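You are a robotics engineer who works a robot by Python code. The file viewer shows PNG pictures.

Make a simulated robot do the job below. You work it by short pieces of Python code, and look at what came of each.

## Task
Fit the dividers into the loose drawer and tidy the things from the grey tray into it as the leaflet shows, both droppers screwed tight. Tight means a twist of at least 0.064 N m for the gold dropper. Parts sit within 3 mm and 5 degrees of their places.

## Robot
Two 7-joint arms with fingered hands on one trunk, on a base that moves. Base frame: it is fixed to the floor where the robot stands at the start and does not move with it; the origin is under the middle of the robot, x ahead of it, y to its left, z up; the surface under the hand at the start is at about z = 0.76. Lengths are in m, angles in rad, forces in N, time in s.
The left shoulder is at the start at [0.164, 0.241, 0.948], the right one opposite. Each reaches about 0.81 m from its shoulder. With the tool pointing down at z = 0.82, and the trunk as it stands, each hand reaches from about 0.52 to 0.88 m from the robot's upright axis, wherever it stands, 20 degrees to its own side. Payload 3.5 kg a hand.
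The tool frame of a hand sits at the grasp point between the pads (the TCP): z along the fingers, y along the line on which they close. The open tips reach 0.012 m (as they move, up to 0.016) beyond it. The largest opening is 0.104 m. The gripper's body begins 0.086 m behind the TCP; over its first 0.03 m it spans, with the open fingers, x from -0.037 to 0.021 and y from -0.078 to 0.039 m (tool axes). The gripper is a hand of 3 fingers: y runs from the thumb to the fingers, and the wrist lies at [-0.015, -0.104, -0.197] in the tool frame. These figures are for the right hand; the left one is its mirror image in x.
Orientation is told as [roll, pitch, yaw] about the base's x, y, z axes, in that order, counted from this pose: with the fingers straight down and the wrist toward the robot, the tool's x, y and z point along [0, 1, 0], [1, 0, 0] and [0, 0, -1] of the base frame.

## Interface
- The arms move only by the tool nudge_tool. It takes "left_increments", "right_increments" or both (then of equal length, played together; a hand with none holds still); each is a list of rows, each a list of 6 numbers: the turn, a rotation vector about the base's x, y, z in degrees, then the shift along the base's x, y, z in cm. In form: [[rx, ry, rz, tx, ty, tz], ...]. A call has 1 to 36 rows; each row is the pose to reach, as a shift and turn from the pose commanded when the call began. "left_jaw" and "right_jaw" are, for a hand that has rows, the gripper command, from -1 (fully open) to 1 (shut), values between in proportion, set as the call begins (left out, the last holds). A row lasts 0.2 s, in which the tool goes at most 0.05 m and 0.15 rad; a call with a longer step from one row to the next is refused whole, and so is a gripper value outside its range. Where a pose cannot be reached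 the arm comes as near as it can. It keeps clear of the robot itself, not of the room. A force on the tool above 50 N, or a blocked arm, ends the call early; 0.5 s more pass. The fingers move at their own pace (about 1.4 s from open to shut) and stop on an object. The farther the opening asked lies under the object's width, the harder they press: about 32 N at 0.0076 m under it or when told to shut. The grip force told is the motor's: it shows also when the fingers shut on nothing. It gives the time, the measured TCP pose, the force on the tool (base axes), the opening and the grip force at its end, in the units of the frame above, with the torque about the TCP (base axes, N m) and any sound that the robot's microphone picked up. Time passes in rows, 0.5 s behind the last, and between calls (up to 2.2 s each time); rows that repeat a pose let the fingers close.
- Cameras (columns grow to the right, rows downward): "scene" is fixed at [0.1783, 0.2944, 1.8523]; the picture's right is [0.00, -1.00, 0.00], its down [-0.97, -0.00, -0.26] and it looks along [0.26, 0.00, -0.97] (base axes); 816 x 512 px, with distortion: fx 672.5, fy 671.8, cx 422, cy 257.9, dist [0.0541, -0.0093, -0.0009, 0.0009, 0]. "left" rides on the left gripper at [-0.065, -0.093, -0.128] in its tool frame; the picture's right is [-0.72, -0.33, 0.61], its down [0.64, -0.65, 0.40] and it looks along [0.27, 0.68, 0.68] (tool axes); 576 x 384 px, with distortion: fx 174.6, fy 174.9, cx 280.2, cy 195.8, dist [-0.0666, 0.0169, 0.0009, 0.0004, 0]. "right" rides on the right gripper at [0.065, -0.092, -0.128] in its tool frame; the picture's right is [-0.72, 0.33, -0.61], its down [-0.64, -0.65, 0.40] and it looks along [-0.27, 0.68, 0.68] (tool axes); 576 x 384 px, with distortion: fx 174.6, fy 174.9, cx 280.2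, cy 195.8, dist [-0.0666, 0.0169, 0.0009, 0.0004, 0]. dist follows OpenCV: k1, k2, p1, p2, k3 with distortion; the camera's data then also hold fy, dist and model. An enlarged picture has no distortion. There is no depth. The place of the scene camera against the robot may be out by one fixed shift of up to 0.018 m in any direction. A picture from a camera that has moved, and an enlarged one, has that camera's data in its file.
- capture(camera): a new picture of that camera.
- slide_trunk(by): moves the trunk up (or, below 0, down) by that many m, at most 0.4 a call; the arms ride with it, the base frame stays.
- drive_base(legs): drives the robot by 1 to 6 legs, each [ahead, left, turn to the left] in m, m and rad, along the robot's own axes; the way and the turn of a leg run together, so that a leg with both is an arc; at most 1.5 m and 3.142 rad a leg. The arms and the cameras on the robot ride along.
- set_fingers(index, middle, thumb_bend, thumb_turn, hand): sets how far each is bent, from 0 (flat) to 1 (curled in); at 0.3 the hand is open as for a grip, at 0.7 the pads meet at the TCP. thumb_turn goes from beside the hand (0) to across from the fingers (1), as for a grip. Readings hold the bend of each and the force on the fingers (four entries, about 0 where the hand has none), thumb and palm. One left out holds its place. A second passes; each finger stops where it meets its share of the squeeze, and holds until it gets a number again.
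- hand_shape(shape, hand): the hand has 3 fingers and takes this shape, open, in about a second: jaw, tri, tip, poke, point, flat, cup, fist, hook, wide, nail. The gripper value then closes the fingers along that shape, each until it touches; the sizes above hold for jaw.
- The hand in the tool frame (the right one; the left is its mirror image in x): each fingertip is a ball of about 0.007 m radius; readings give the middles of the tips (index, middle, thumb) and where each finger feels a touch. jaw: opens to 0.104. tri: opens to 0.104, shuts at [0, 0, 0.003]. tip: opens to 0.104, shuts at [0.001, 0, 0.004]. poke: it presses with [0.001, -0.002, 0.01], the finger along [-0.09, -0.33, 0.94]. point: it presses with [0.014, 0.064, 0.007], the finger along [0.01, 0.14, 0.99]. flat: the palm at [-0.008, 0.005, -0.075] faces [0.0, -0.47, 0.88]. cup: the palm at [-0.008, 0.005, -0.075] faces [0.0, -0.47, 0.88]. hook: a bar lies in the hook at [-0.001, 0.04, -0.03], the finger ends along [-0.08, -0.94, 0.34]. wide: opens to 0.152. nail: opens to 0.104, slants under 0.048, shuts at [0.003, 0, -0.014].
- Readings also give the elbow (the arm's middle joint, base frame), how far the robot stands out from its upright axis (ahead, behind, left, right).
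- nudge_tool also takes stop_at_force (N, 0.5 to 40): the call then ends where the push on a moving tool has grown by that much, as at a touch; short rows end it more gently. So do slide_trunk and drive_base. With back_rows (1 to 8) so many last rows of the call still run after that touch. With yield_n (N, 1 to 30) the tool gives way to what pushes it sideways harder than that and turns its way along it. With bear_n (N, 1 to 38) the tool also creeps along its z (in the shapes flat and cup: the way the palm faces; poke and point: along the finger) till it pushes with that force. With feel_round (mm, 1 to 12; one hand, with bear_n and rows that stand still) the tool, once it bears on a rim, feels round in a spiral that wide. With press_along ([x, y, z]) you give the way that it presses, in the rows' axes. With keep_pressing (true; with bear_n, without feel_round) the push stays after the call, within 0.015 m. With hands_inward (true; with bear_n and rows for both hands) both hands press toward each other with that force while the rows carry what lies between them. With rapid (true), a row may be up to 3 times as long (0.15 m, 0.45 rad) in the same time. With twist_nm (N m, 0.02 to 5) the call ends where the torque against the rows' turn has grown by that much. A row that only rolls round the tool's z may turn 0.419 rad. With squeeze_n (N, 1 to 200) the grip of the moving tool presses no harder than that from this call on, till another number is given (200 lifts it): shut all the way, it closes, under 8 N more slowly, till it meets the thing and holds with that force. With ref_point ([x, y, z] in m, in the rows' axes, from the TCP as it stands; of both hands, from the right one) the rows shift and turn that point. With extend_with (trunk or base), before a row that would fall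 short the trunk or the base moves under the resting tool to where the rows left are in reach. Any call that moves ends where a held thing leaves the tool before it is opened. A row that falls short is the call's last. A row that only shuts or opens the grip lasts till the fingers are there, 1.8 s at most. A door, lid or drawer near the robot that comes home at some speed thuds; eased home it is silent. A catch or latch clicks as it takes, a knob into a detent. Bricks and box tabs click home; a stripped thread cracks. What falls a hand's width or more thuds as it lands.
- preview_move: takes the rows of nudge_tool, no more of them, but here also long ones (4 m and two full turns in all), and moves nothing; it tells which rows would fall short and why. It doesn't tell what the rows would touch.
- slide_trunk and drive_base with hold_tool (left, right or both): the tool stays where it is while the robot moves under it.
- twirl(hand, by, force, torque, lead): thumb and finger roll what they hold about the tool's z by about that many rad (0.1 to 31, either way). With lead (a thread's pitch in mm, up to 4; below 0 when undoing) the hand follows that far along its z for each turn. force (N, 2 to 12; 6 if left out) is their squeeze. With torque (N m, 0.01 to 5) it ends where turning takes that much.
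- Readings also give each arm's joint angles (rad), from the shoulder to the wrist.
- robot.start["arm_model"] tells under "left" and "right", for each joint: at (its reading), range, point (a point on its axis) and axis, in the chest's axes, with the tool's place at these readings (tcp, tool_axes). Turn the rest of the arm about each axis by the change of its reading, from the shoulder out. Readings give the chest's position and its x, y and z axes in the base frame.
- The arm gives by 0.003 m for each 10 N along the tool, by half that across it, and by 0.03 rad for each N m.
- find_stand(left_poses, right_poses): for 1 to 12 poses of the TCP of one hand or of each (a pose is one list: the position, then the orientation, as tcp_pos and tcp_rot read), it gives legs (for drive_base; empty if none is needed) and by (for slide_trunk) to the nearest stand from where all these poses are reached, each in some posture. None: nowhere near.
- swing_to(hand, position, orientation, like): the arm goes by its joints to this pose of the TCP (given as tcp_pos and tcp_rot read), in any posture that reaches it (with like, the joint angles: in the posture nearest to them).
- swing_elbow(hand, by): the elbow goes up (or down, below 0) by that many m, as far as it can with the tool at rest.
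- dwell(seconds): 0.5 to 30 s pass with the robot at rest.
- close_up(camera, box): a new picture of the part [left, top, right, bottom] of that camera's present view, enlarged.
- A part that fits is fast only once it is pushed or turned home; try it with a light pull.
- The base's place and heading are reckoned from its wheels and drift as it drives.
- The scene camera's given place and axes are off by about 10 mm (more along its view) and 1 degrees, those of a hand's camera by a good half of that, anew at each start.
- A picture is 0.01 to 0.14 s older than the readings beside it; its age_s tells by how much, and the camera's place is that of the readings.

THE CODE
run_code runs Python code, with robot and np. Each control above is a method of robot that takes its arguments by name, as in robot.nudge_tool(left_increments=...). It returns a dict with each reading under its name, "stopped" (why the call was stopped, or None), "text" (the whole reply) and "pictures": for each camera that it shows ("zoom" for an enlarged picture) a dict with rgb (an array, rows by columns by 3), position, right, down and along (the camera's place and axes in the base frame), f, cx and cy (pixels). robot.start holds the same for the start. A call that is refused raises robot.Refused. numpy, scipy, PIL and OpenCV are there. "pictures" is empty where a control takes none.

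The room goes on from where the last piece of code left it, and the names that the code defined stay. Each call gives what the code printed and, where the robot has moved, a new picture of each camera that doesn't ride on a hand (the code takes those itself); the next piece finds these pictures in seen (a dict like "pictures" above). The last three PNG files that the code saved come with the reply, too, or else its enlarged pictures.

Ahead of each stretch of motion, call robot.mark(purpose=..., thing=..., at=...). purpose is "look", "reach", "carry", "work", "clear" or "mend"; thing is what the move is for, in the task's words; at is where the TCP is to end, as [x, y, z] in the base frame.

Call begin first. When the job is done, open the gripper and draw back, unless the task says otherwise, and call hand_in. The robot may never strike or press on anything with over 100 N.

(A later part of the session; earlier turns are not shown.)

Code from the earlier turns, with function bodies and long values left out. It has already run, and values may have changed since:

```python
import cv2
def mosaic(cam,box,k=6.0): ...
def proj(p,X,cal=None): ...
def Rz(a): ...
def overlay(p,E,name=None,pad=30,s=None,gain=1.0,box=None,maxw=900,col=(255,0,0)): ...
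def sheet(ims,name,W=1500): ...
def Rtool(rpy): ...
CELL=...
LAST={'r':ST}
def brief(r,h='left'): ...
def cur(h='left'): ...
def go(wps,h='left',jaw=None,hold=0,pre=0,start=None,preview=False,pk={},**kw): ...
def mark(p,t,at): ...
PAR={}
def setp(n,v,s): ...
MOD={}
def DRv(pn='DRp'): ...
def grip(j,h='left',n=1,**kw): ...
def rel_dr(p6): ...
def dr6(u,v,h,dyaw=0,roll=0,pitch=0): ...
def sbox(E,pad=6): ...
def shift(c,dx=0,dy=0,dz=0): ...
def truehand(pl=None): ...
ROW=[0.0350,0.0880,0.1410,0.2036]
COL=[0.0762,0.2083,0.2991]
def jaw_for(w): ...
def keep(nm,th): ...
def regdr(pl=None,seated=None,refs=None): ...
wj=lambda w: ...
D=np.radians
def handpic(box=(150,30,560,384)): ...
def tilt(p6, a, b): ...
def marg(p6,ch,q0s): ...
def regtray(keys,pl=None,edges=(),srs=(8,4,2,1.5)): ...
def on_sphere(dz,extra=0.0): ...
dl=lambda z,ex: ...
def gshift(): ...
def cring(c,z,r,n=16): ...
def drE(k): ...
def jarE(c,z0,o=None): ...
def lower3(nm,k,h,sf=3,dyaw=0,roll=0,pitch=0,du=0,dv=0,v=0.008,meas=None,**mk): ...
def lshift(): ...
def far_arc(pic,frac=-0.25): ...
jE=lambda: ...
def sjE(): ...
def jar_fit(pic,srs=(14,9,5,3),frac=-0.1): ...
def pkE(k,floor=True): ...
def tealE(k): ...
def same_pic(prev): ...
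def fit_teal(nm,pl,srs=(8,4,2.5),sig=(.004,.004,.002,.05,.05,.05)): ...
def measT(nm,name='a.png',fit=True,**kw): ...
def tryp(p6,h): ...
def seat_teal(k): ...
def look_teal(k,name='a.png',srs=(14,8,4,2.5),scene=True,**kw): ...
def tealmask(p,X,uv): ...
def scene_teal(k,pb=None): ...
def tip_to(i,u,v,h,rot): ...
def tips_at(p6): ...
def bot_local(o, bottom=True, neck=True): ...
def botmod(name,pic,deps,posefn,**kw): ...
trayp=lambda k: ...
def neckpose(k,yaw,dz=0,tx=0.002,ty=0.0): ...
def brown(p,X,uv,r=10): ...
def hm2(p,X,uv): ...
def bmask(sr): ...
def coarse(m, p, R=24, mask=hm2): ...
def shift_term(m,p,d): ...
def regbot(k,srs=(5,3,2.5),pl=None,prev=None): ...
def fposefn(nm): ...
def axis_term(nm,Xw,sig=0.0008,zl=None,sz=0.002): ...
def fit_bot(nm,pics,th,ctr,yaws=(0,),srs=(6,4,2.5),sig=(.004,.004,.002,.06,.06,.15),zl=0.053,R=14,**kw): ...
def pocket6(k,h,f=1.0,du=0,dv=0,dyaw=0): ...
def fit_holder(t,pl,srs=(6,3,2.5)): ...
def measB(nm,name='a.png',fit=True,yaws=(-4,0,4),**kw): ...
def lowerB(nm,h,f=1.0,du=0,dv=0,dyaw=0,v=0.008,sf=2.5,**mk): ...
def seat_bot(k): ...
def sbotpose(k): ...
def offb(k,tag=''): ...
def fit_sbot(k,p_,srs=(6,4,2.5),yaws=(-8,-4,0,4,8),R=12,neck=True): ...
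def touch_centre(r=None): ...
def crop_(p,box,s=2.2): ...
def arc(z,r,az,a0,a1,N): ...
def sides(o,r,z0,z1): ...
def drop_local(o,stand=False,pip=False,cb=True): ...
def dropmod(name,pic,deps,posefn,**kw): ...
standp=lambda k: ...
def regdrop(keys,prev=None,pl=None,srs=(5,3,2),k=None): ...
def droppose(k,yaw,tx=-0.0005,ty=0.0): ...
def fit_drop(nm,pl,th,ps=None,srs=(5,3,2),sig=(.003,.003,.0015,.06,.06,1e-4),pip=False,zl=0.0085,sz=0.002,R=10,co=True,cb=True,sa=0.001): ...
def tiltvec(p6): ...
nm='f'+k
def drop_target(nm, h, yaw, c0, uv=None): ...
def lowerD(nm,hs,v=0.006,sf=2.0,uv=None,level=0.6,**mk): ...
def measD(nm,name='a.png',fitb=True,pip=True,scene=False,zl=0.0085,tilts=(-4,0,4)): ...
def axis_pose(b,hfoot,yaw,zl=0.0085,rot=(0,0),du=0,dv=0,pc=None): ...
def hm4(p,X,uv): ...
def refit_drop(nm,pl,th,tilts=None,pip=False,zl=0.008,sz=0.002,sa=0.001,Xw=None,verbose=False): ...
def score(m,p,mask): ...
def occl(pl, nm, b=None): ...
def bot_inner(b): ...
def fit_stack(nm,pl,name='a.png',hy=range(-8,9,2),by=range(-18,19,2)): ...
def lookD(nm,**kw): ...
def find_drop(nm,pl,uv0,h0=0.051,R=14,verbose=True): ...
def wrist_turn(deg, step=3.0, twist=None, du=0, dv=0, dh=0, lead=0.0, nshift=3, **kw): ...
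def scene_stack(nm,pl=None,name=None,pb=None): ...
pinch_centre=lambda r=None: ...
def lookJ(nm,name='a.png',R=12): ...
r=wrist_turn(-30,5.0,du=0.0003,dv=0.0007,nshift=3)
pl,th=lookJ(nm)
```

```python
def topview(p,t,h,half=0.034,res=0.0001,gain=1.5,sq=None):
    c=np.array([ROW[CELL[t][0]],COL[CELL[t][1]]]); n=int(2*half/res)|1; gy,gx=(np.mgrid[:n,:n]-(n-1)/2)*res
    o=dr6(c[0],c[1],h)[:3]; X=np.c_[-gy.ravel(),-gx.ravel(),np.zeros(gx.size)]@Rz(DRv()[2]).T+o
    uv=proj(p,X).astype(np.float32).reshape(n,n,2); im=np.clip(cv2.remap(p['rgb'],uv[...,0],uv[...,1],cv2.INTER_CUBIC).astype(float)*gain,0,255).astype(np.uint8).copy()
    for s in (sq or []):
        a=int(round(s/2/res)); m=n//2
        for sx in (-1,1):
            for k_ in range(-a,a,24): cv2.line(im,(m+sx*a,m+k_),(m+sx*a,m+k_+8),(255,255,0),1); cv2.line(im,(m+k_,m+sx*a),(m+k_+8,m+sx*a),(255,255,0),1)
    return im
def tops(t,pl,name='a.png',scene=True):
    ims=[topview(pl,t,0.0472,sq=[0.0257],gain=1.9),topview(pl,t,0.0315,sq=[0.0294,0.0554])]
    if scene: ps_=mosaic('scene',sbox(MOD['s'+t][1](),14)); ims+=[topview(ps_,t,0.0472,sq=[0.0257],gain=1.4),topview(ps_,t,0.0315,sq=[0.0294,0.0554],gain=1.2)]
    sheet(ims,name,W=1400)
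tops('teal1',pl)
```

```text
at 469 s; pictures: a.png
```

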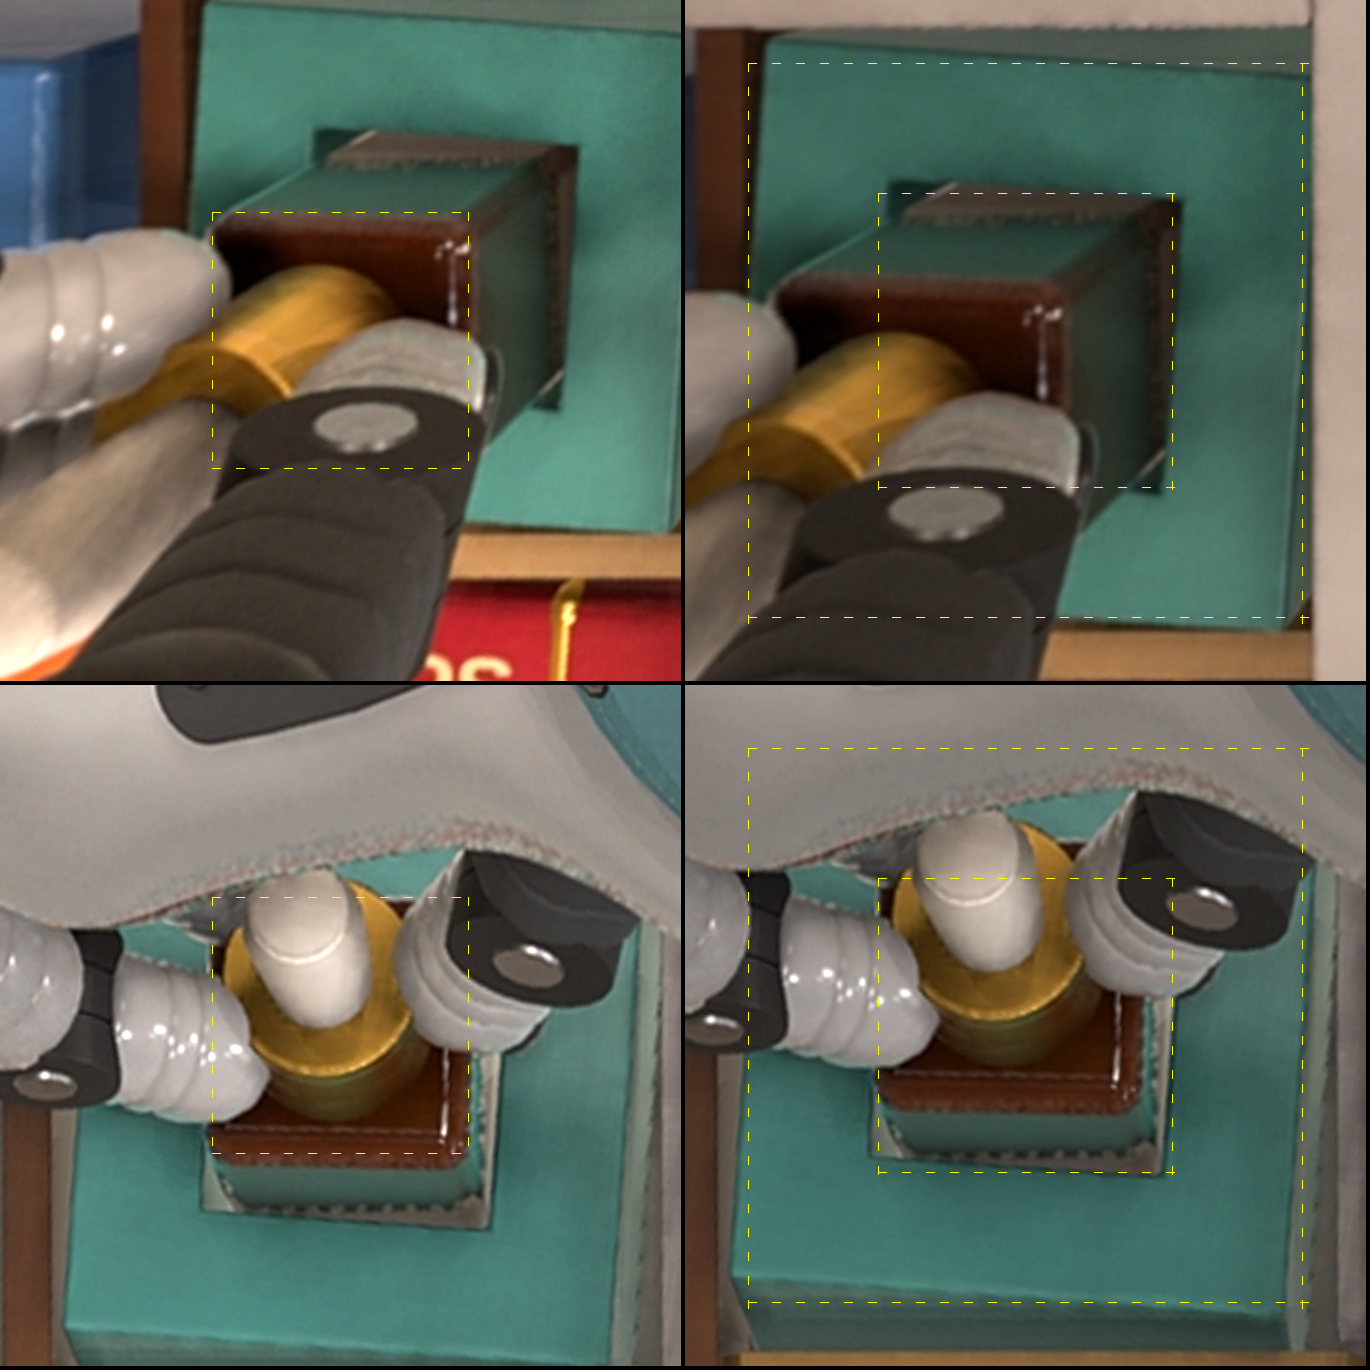

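```python
r=wrist_turn(-3.2,1.6,nshift=1); print(r['left_moment'])
pl,th=regdr(); tops('teal1',pl)
```

```text
t 469.4 stop None | pos [0.528, 0.4674, 0.8325] rot [  0.17   0.11 101.87] F [0.4, -0.1, 0.1] M [0.01, 0.02, 0.05] w 0.0108 gf 14.8 ff [8.6, 9.9, 0.0, 0.0, 13.0, 0.0]
    left_touch: [[-0.003, 0.0073, 0.0019], [0.0078, 0.0089, 0.004], [0.0016, -0.0087, 0.0024]] / left joints allow a turn about the tool's z of: [1.92, -0.349]
  turned -3.1 tips [[-0.0061, 0.0101, 0.0028], [0.001, -0.0138, 0.0033]]
[0.01, 0.02, 0.05]
Tsgreen@a190 n428 0.05; Tsblue@a190 n238 0.04; Tspink@a190 n80 0.04; Tslips@a190 n20 0.09; DR@a190 n615 0.89; sA@a190 n146 1.38; sB@a190 n70 0.41; sC@a190 n56 1.08; sS1@a190 n42 1.44; sS2@a190 n97 0.56
  true-read mm [ 0.2 -3.8  1.3 -2.5 -2.7 -0.1]
at 469 s; pictures: scene, a.png
```

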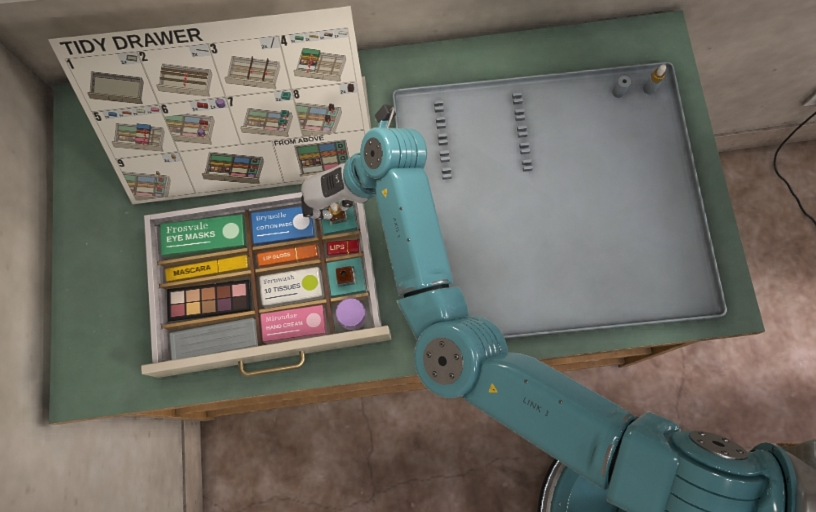

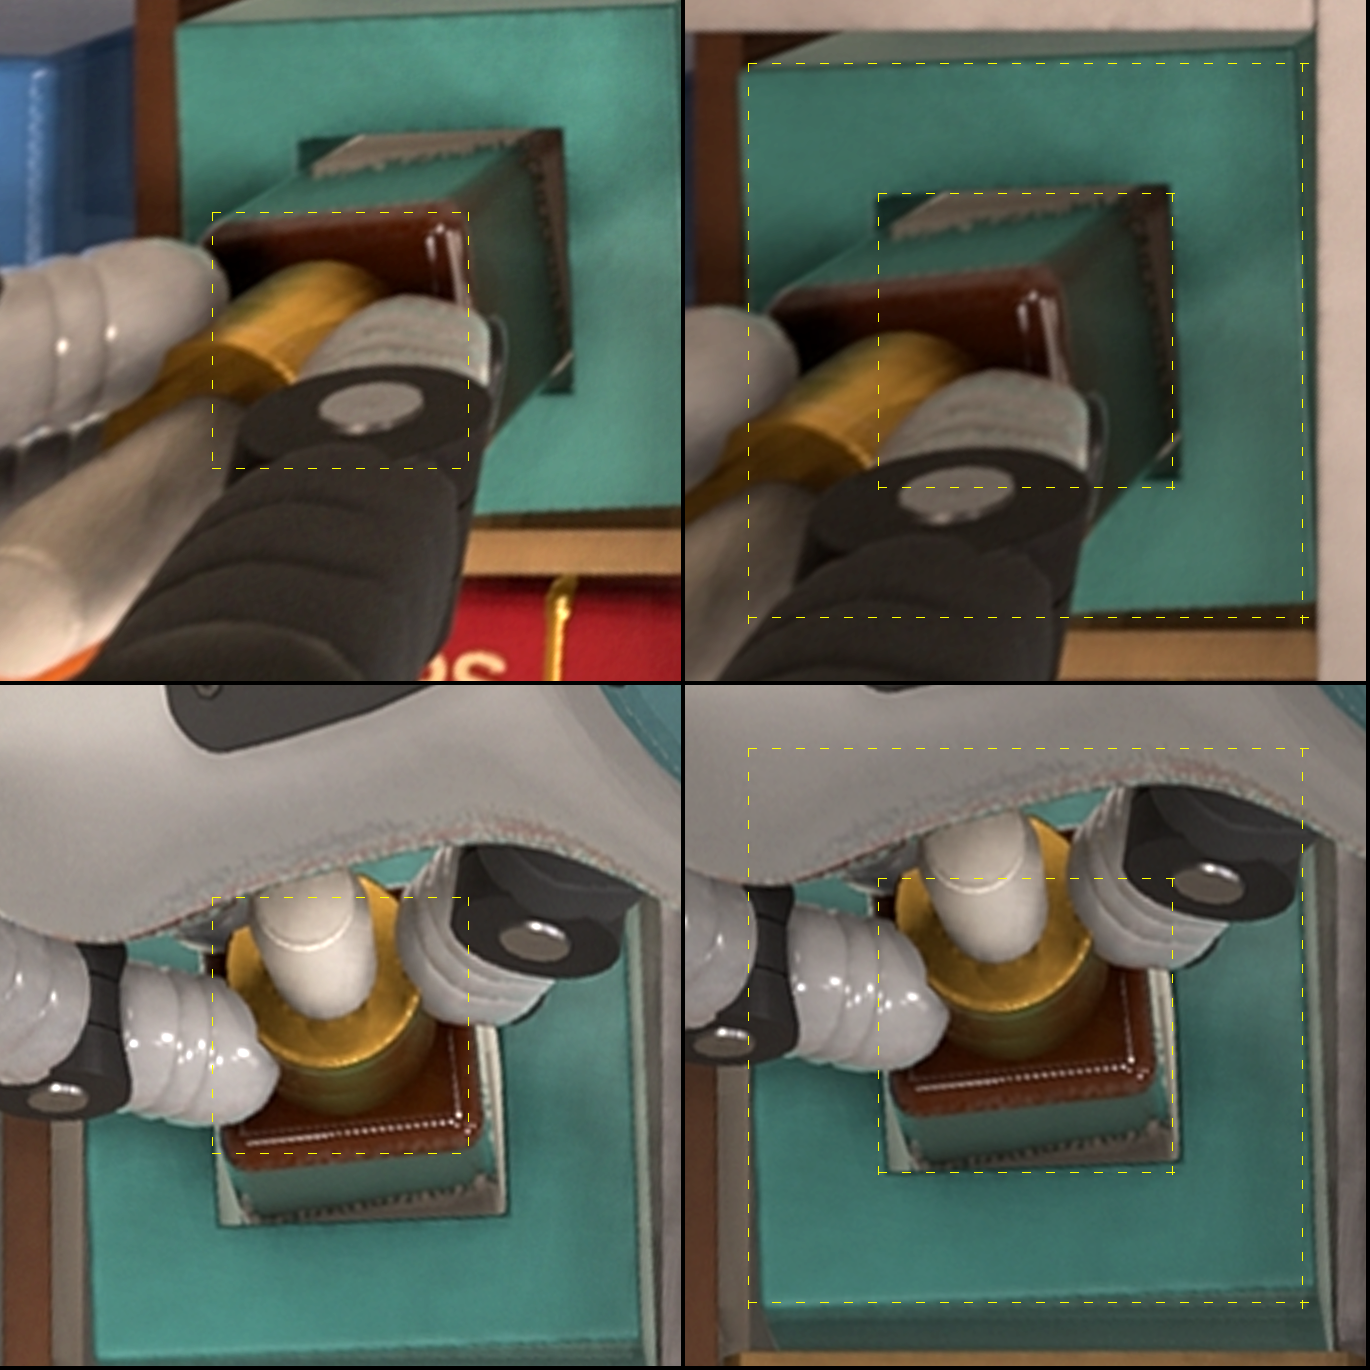

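```python
r=wrist_turn(7.0,2.4,du=0.0003,nshift=2); print(r['left_moment'])
pl,th=regdr(); tops('teal1',pl)
```

```text
t 470.3 stop None | pos [0.5275, 0.4673, 0.8329] rot [ 0.17 -0.06 95.17] F [0.7, 0.5, -0.4] M [-0.02, 0.0, 0.0] w 0.0108 gf 15.3 ff [8.6, 9.7, 0.0, 0.0, 13.0, 0.1]
    left_touch: [[-0.0039, 0.0065, 0.0026], [0.0078, 0.0089, 0.0046], [0.001, -0.009, 0.0033]] / left joints allow a turn about the tool's z of: [1.92, -0.524]
  turned 6.7 tips [[-0.0061, 0.0101, 0.0028], [-0.0008, -0.0147, 0.0035]]
[-0.02, 0.0, 0.0]
Tsgreen@a191 n412 0.05; Tstissue@a191 n8 0.02; Tsblue@a191 n116 0.04; Tspink@a191 n194 0.03; Tslips@a191 n34 0.06; DR@a191 n582 0.89; sA@a191 n84 1.34; sB@a191 n42 0.21; sC@a191 n73 1.05; sS1@a191 n29 0.97; sS2@a191 n116 0.75
  true-read mm [ 0.7 -4.6  0.9  0.8 -1.5  4.2]
at 470 s; pictures: scene, a.png
```

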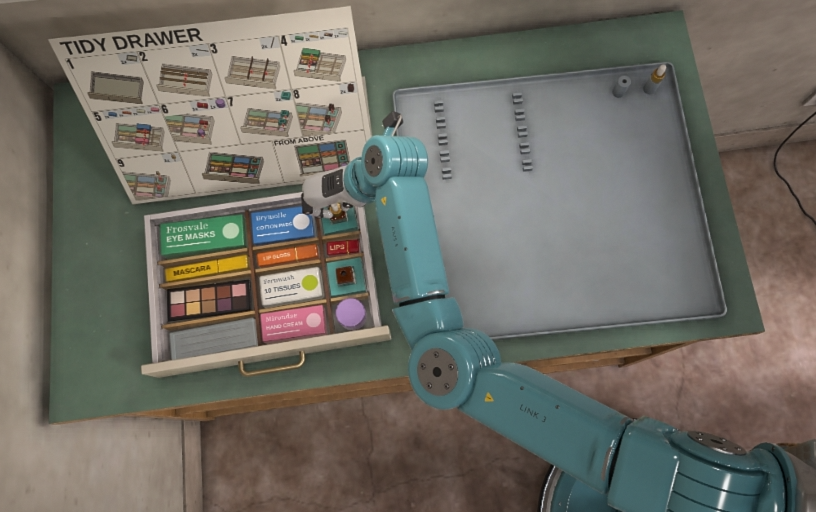

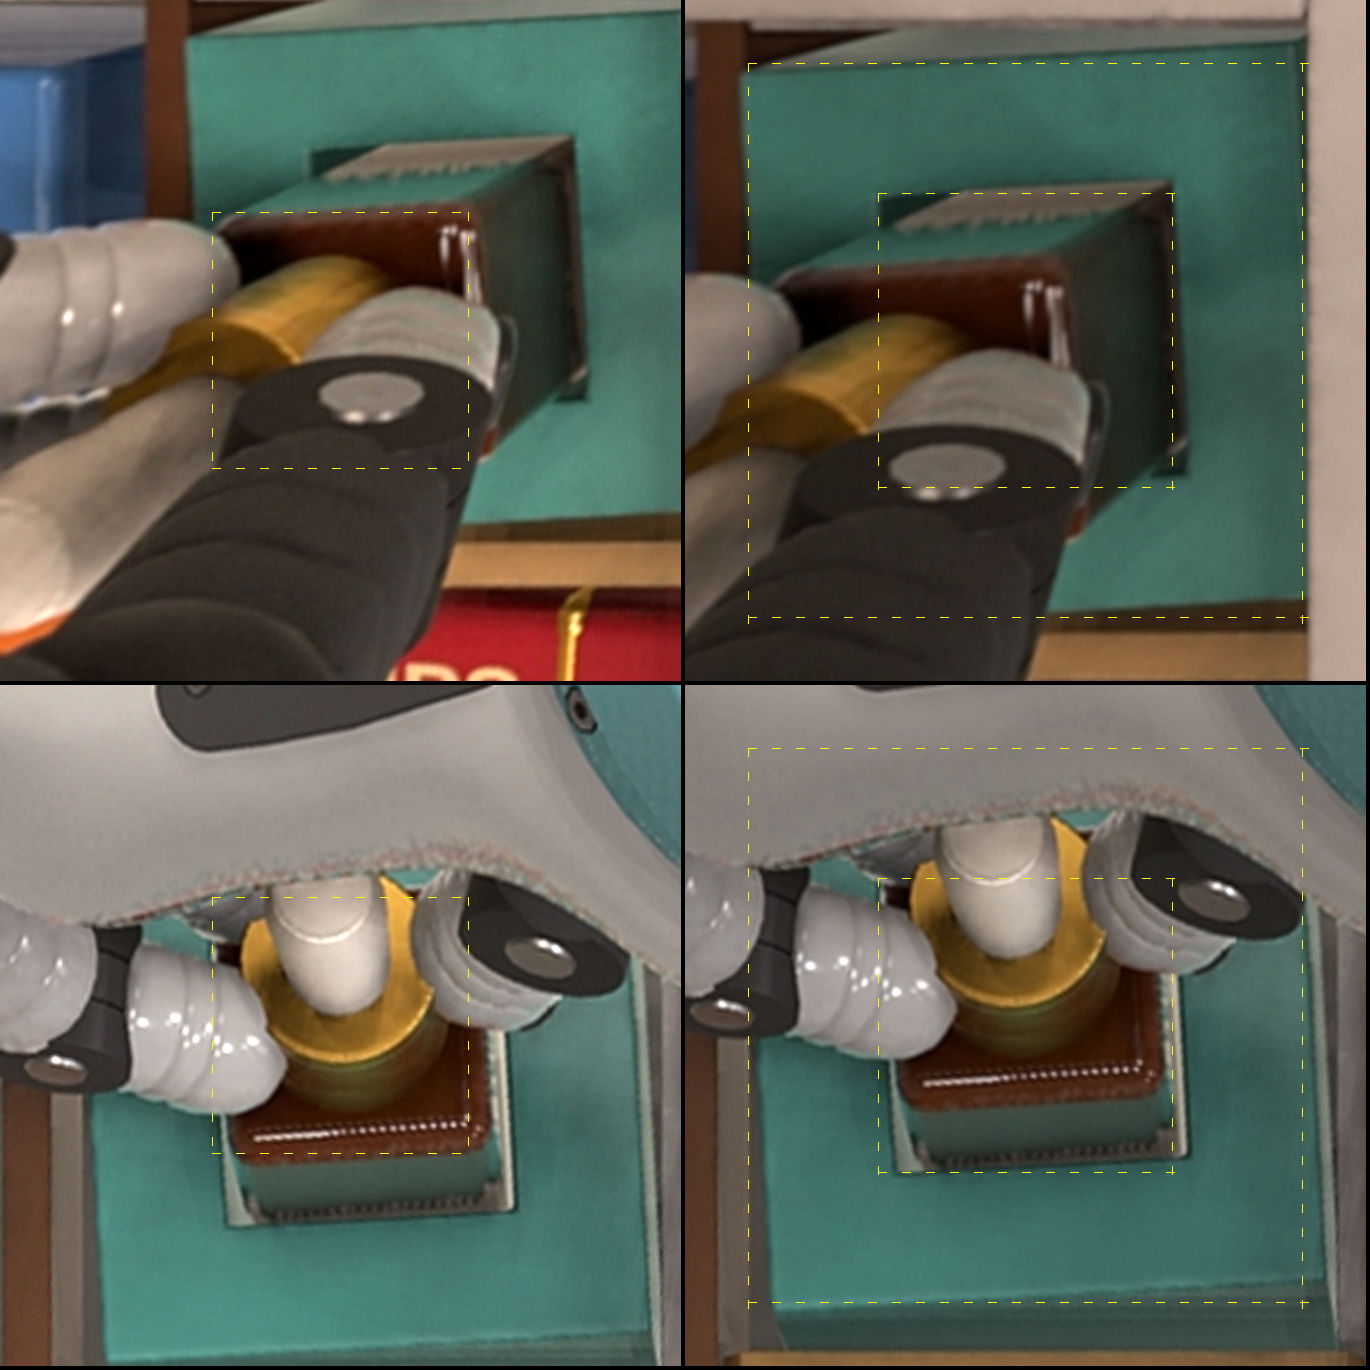

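```python
r=wrist_turn(6.5,2.2,du=0.0008,dv=-0.0009,nshift=2); print(r['left_moment'])
pl,th=regdr(); tops('teal1',pl)
```

```text
t 471.2 stop None | pos [0.5276, 0.4673, 0.8309] rot [ 0.29  0.06 88.46] F [0.4, -0.3, -0.2] M [0.02, -0.01, 0.02] w 0.0108 gf 15.1 ff [8.6, 9.5, 0.1, 0.1, 13.2, 0.1]
    left_touch: [[-0.0042, 0.0071, 0.0026], [0.0081, 0.0084, 0.004], [-0.0006, -0.0094, 0.0031]] / left joints allow a turn about the tool's z of: [1.745, -0.698]
  turned 6.7 tips [[-0.0061, 0.0101, 0.0028], [-0.0008, -0.0147, 0.0035]]
[0.02, -0.01, 0.02]
Tsgreen@a192 n242 0.06; Tstissue@a192 n48 0.05; Tsblue@a192 n36 0.06; Tspink@a192 n304 0.04; Tslips@a192 n50 0.05; DR@a192 n538 0.69; sA@a192 n31 1.60; sB@a192 n53 0.15; sC@a192 n110 1.08; sS1@a192 n56 0.86; sS2@a192 n121 0.65
  true-read mm [ 0.4 -3.9  2.7 -1.2 -3.1  5.4]
at 471 s; pictures: scene, a.png
```

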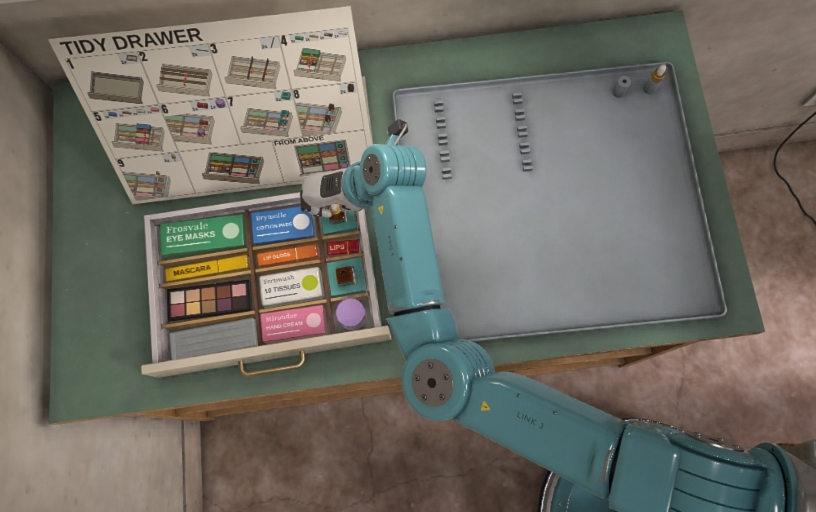

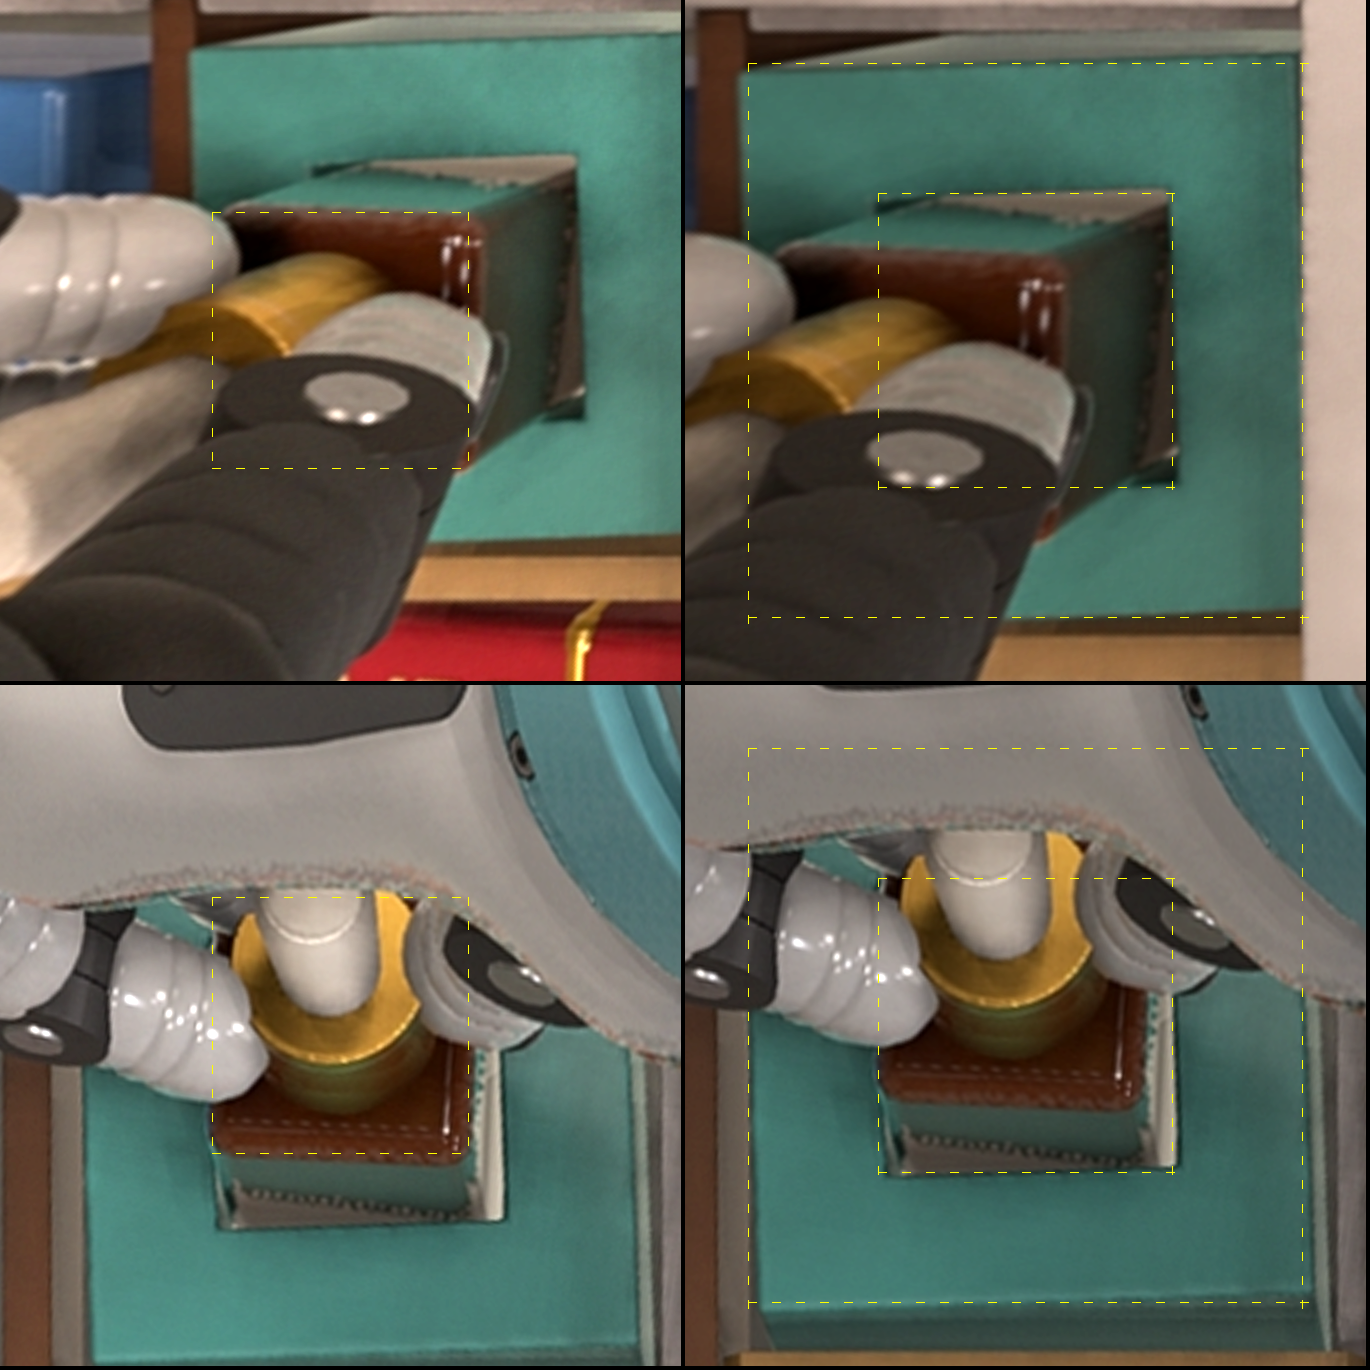

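```python
r=wrist_turn(-2.6,2.6,nshift=1)
mark('clear','gold dropper',cur()); r=grip(jaw_for(0.032),n=1)
pl,th=regdr(); tops('teal1',pl); print(tips_at(th))
```

```text
t 471.8 stop None | pos [0.5283, 0.4673, 0.8342] rot [ 0.11  0.06 91.1 ] F [-0.9, 0.4, -0.1] M [0.03, -0.02, 0.05] w 0.0108 gf 15.4 ff [8.7, 9.7, 0.0, 0.1, 13.1, 0.0]
    left_touch: [[-0.0042, 0.007, 0.0029], [0.0077, 0.0092, 0.004], [0.0003, -0.0097, 0.0028]] / left joints allow a turn about the tool's z of: [1.745, -0.524]
  turned -2.6 tips [[-0.0061, 0.0101, 0.0028], [-0.0008, -0.0147, 0.0035]]
t 473.3 stop None | pos [0.528, 0.4672, 0.8341] rot [ 0.11  0.06 91.1 ] F [0.2, -0.3, -0.5] M [0.01, 0.02, -0.02] w 0.031 gf 0.1 ff [0.1, 0.0, 0.1, 0.0, 0.1, 0.1]
    left_mean force: [0.11, 0.05, -0.2] / right_mean force: [0.16, 0.04, 0.11] / left joints allow a turn about the tool's z of: [1.745, -0.524]
    tips [[-0.0063, 0.023, 0.0043], [0.0105, 0.0227, 0.0043], [-0.0005, -0.0237, 0.003]]
Tsgreen@a193 n328 0.05; Tstissue@a193 n12 0.00; Tsblue@a193 n50 0.04; Tspink@a193 n258 0.04; Tslips@a193 n8 0.09; DR@a193 n557 0.74; sA@a193 n24 1.67; sB@a193 n40 0.26; sC@a193 n91 1.10; sS1@a193 n43 0.89; sS2@a193 n116 0.85
  true-read mm [-0.3 -3.7  0.3  1.4 -3.2 -2.6]
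[[23.3, 277.4, 58.7], [40.0, 275.1, 58.8], [36.4, 322.6, 60.0]]
at 473 s; pictures: scene, a.png
```

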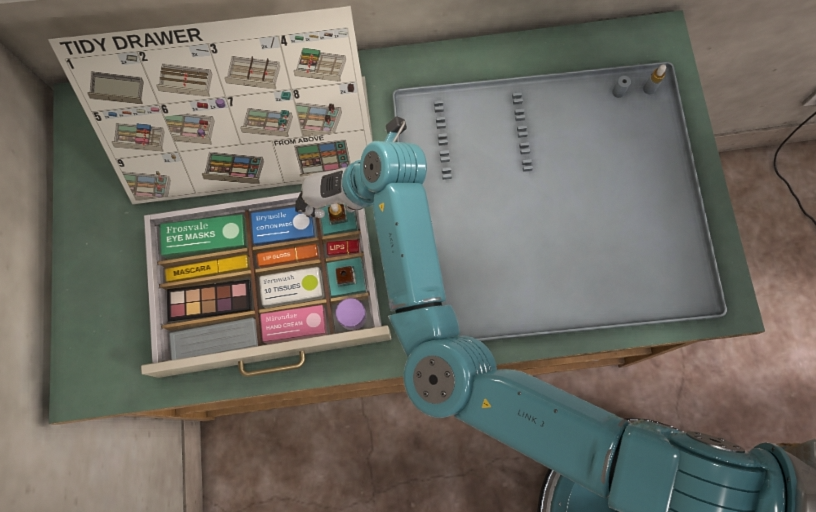

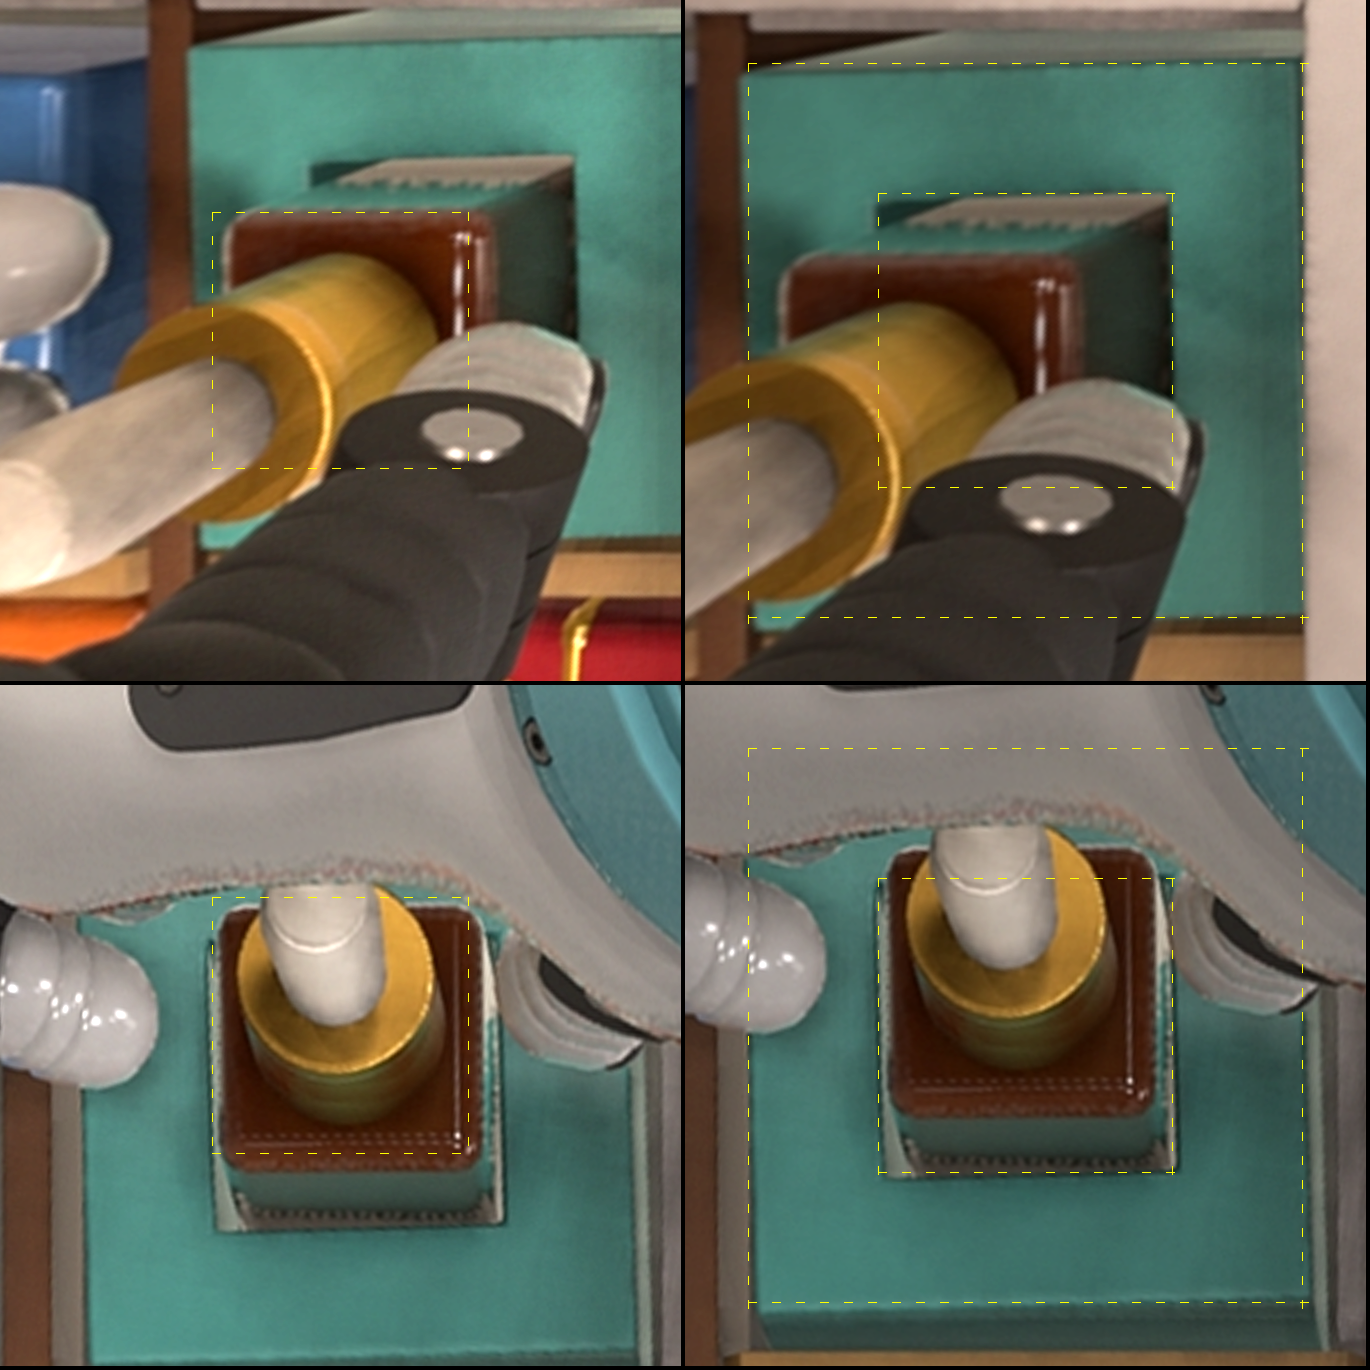

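```python
k='dr2'; c0=truehand(); g=droppose(k,D(8)); hv=shift(g,dz=0.043)
w1=shift(c0,dz=0.052); w1[5]-=D(4)
wps=[(shift(c0,dz=0.028),0.014),w1,np.r_[0.60,0.25,0.895,0,0,D(50)],shift(hv,dx=-0.015,dy=0.03,dz=0.018),hv]
rr=go(wps+[g],start=c0,preview=True,pk=dict(blend=0.02))
if 'every row' in rr['text']:
    mark('reach','gold dropper',g)
    r=go(wps,start=c0,pk=dict(blend=0.02))
    r=robot.hand_shape(shape='tip',hand='left'); brief(r); print(r['left_fingertips'])
    pl,th=regdrop(['dr2']); PB1=pl; print(((g-th)*1000).round(1))
    pb=mosaic('scene',[300,185,385,340]); PAR['fdr1'][:]=np.r_[dr6(0.0358,0.300,0.0488)[:3],0,0,0]; PAR['steal1'][:]=[0.035,0.299,D(1.5)]; i1=scene_stack('fdr1',pb=pb)
    scene_teal('teal2',pb); fit_sbot('bot2',pb)
    sheet([overlay(pl,MOD['hdr'][1](),pad=150,maxw=700,gain=1.4),i1],'a.png',W=1550)
```

```text
22 rows: every row is in reach

20 rows t 477.7 stop None | pos [0.7803, -0.0714, 0.8604] rot [ 0.17 -0.17  8.08] F [0.1, 1.2, 0.5] M [-0.02, 0.0, -0.01] w 0.0311 gf 0.0 ff [0.1, 0.0, 0.0, 0.0, 0.1, 0.1]
    left joints allow a turn about the tool's z of: [0.698, -0.349]
    off target mm [ 1.4  2.  -0.7] deg [ 0.17 -0.17  0.08] q [1.347, 0.255, -0.634, 0.752, 0.325, -1.206, 0.609]
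t 478.6 stop None | pos [0.7801, -0.0711, 0.8602] rot [ 0.17 -0.17  8.19] F [0.1, 0.1, -0.2] M [-0.02, -0.02, 0.02] w 0.0902 gf 0.1 ff [0.1, 0.0, 0.1, 0.0, 0.1, 0.1]
[[0.0003, 0.0582, 0.002], [0.0095, -0.0027, -0.0437], [-0.0001, -0.0582, 0.0017]]
  coarse [ 0 -1] 2.05
hdr2@a194 n127 0.20
  true-read mm [ 0.  -1.   1.1 -0.8  0.6  0.2]
  tips rel. collar foot (ahead,left,up) [[59.6, 1.9, 53.4], [-1.4, 11.0, 98.9], [-56.8, 1.5, 53.4]]
[ -1.2  -1.3 -43.2  -2.2   2.4  -3.6]
fdr1_s@scene n92 0.41
  foot [ 34.78 299.7   46.53] [-0.33 -0.54] [0.8 0.4 2.4 4.4 5.2 0.1]
tteal1@scene n92 0.31
  teal1 scene off: du 0.3 dv 0.3 (0.4 mm), 1.5 deg
sbot1@scene n27 0.30
  bot1 scene: from cell centre du 0.6 dv 0.6 (0.8 mm) 0.1 deg | from pocket du 0.3 dv 0.3, -1.4 deg
tteal2@scene n93 0.34
  teal2 scene off: du -0.1 dv 0.5 (0.5 mm), 0.7 deg
sbot2@scene n87 0.16
  bot2 scene: from cell centre du 0.6 dv -0.1 (0.6 mm) -0.1 deg | from pocket du 0.6 dv -0.6, -0.8 deg
at 488 s; pictures: scene, a.png
```

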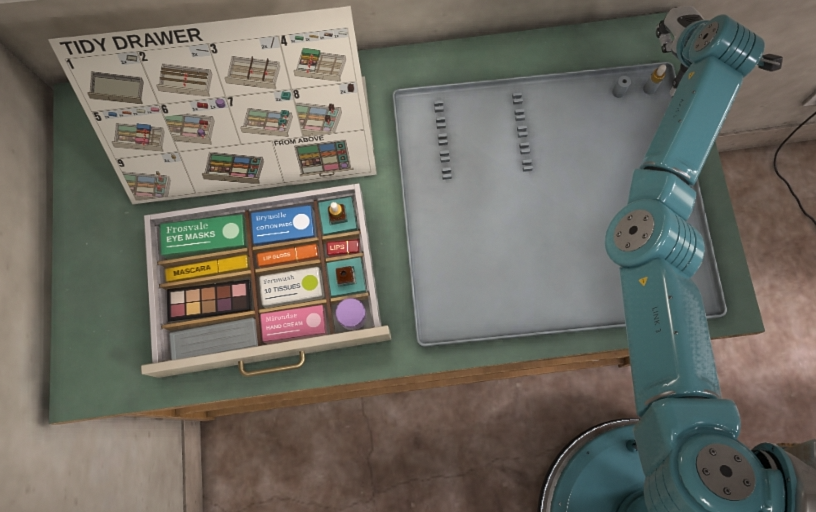

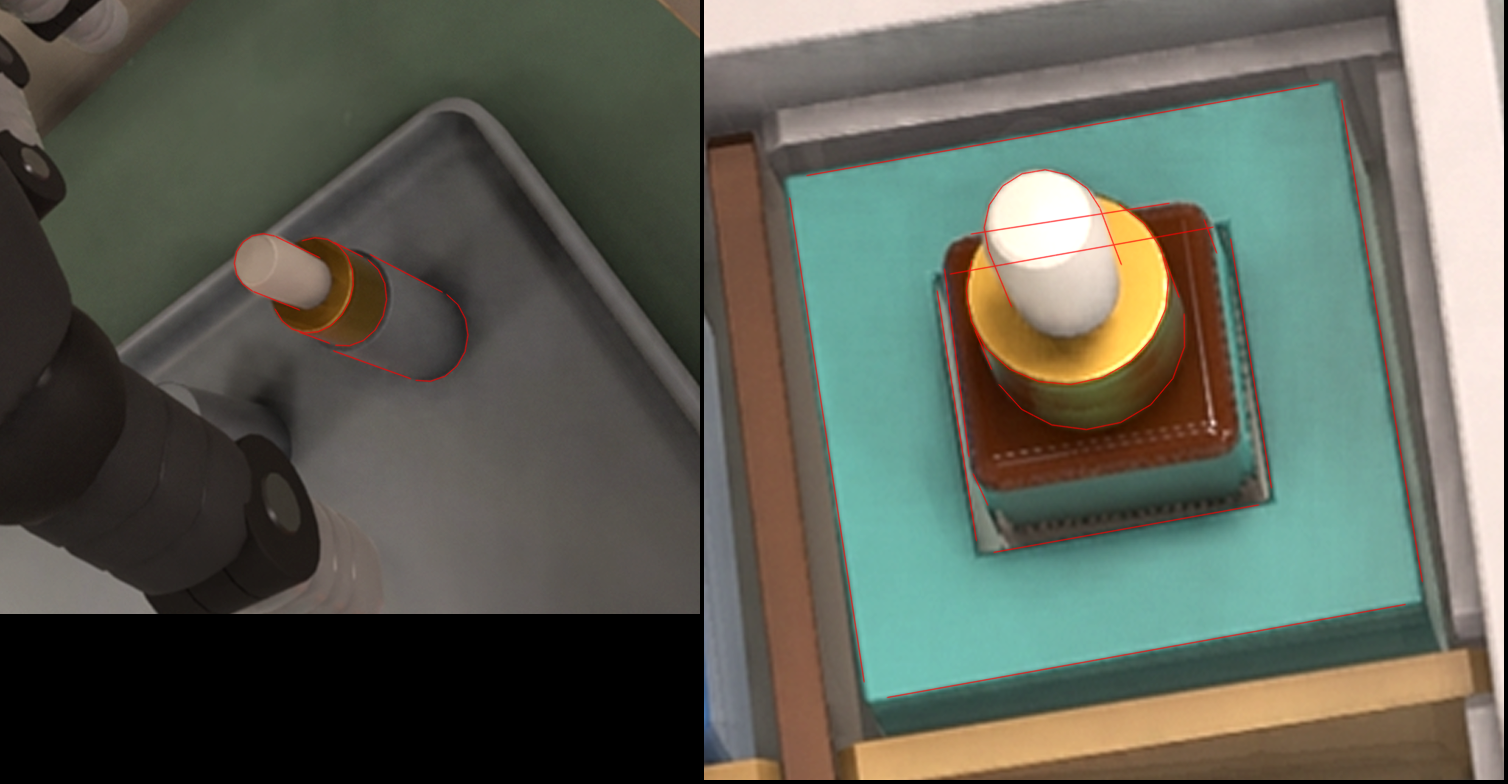

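```python
def pinch_centre(r=None):
    r=r or LAST['r']; T=np.array(r['left_fingertips'],float)
    return (T[0]+T[2])/2 if T[1][2]<-0.02 else touch_centre(r)[0]
hm3=hm4
pl,th=regdrop(['dr2'],prev=PB1); PB1=pl; c0=truehand(pl)
r=go([shift(g,dz=0.03),shift(g,dz=0.0003)],start=c0,jaw=jaw_for(0.034),pk=dict(v=0.012,blend=0.006,vend=0.002),stop_at_force=2.5); print(r['left_fingertips'])
pl,th=regdrop(['dr2'],prev=PB1); PB2=pl; print(((g-th)*1000).round(1))
overlay(pl,MOD['hdr'][1](),'a.png',pad=140,maxw=800,gain=1.6);
```

```text
coarse [0 0] 2.09
hdr2@a195 n126 0.21
  true-read mm [-0.  -1.   1.1 -1.7  0.4  0.2]
  tips rel. collar foot (ahead,left,up) [[59.6, 2.0, 53.4], [-1.4, 11.1, 98.9], [-56.8, 1.6, 53.4]]
5 rows t 500.2 stop None | pos [0.7771, -0.0711, 0.8169] rot [0.23 0.34 7.68] F [0.2, -0.3, 0.6] M [0.01, 0.01, 0.0] w 0.0306 gf 0.1 ff [0.0, 0.0, 0.1, 0.0, 0.0, 0.0]
    left joints allow a turn about the tool's z of: [0.698, -0.349]
    off target mm [-1.8  2.3 -1.5] deg [ 0.23  0.34 -0.32] q [1.297, 0.234, -0.635, 0.684, 0.309, -1.105, 0.613]
[[0.0001, 0.0241, 0.0044], [0.0094, -0.0045, -0.0471], [0.0004, -0.0253, 0.0029]]
  coarse [-1 -5] 2.03
hdr2@a196 n117 0.26
  true-read mm [-0.8 -2.2  0.4 -1.1 -0.5  0.4]
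  tips rel. collar foot (ahead,left,up) [[21.6, 1.1, 6.7], [-6.7, 10.3, 58.4], [-27.8, 1.4, 8.5]]
[ 2.5 -0.2  0.8 -2.9 -5.5  5.2]
at 500 s; pictures: scene, a.png
```

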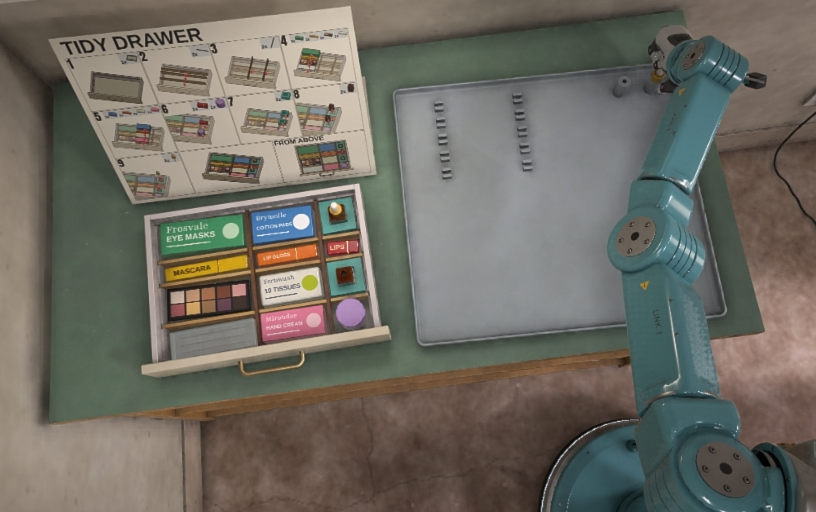

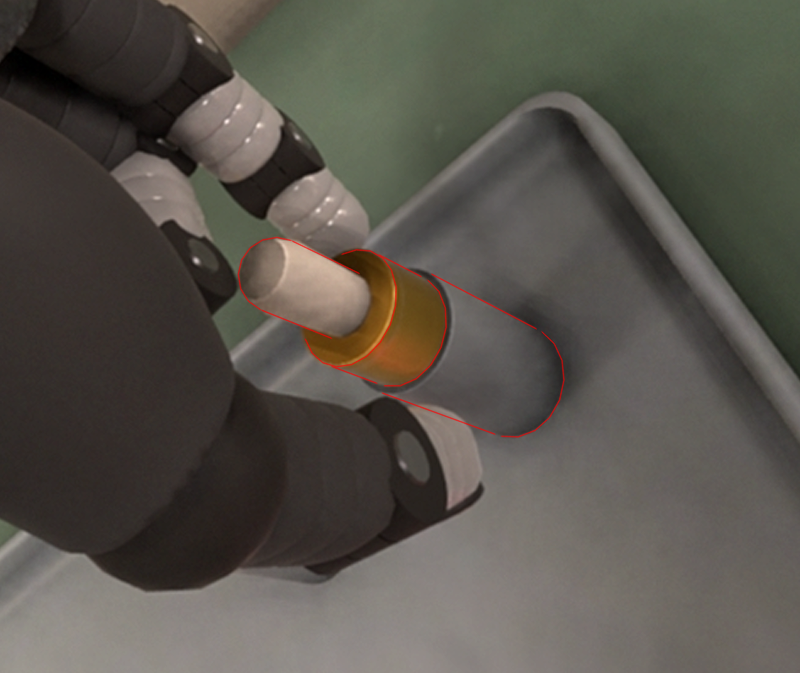

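```python
d=(Rz(th[5])@[0.0032,-0.0011,0.0008]*100).tolist()
r=robot.nudge_tool(left_increments=[[0,0,0,*d]]*3,left_jaw=1.0,squeeze_n=7); brief(r); print(r['left_fingertips'])
pl=same_pic(PB2); th=truehand(pl); nm='f'+k; p0=np.r_[standp(k)()[1],0,0,D(8)]; setp(nm,p0,[.01]*3+[.2]*3)
refit_drop(nm,pl,th,zl=0.0085); print('moved',((PAR[nm]-p0)*1000).round(1)); keep(nm,th); PB3=pl
overlay(pl,MOD[nm][1](),'a.png',pad=120,maxw=800,gain=1.6);
```

```text
t 501.3 stop None | pos [0.7795, -0.0711, 0.8163] rot [0.23 0.34 7.68] F [0.3, 0.4, -0.1] M [-0.05, 0.0, -0.02] w 0.0122 gf 7.0 ff [4.4, 0.1, 0.0, 0.0, 4.1, 0.0]
    left_mean force: [-0.02, -0.11, -0.09] / left_touch: [[0.0005, 0.0088, 0.0037], -, [0.0, -0.0113, 0.0018]] / right_mean force: [-0.08, -0.18, 0.32] / left joints allow a turn about the tool's z of: [0.524, -0.349]
[[-0.0002, 0.0124, 0.0046], [0.0089, -0.0037, -0.0479], [0.0007, -0.0162, 0.003]]
  inliers 37 [19, 29, 29, 30, 31, 32, 32, 35, 37]
moved [-2.   0.6 -0.6  3.5  8.  -0.7]
  in hand [-0.8 -1.7 11.8] [0.   0.11 0.31]
at 501 s; pictures: scene, a.png
```

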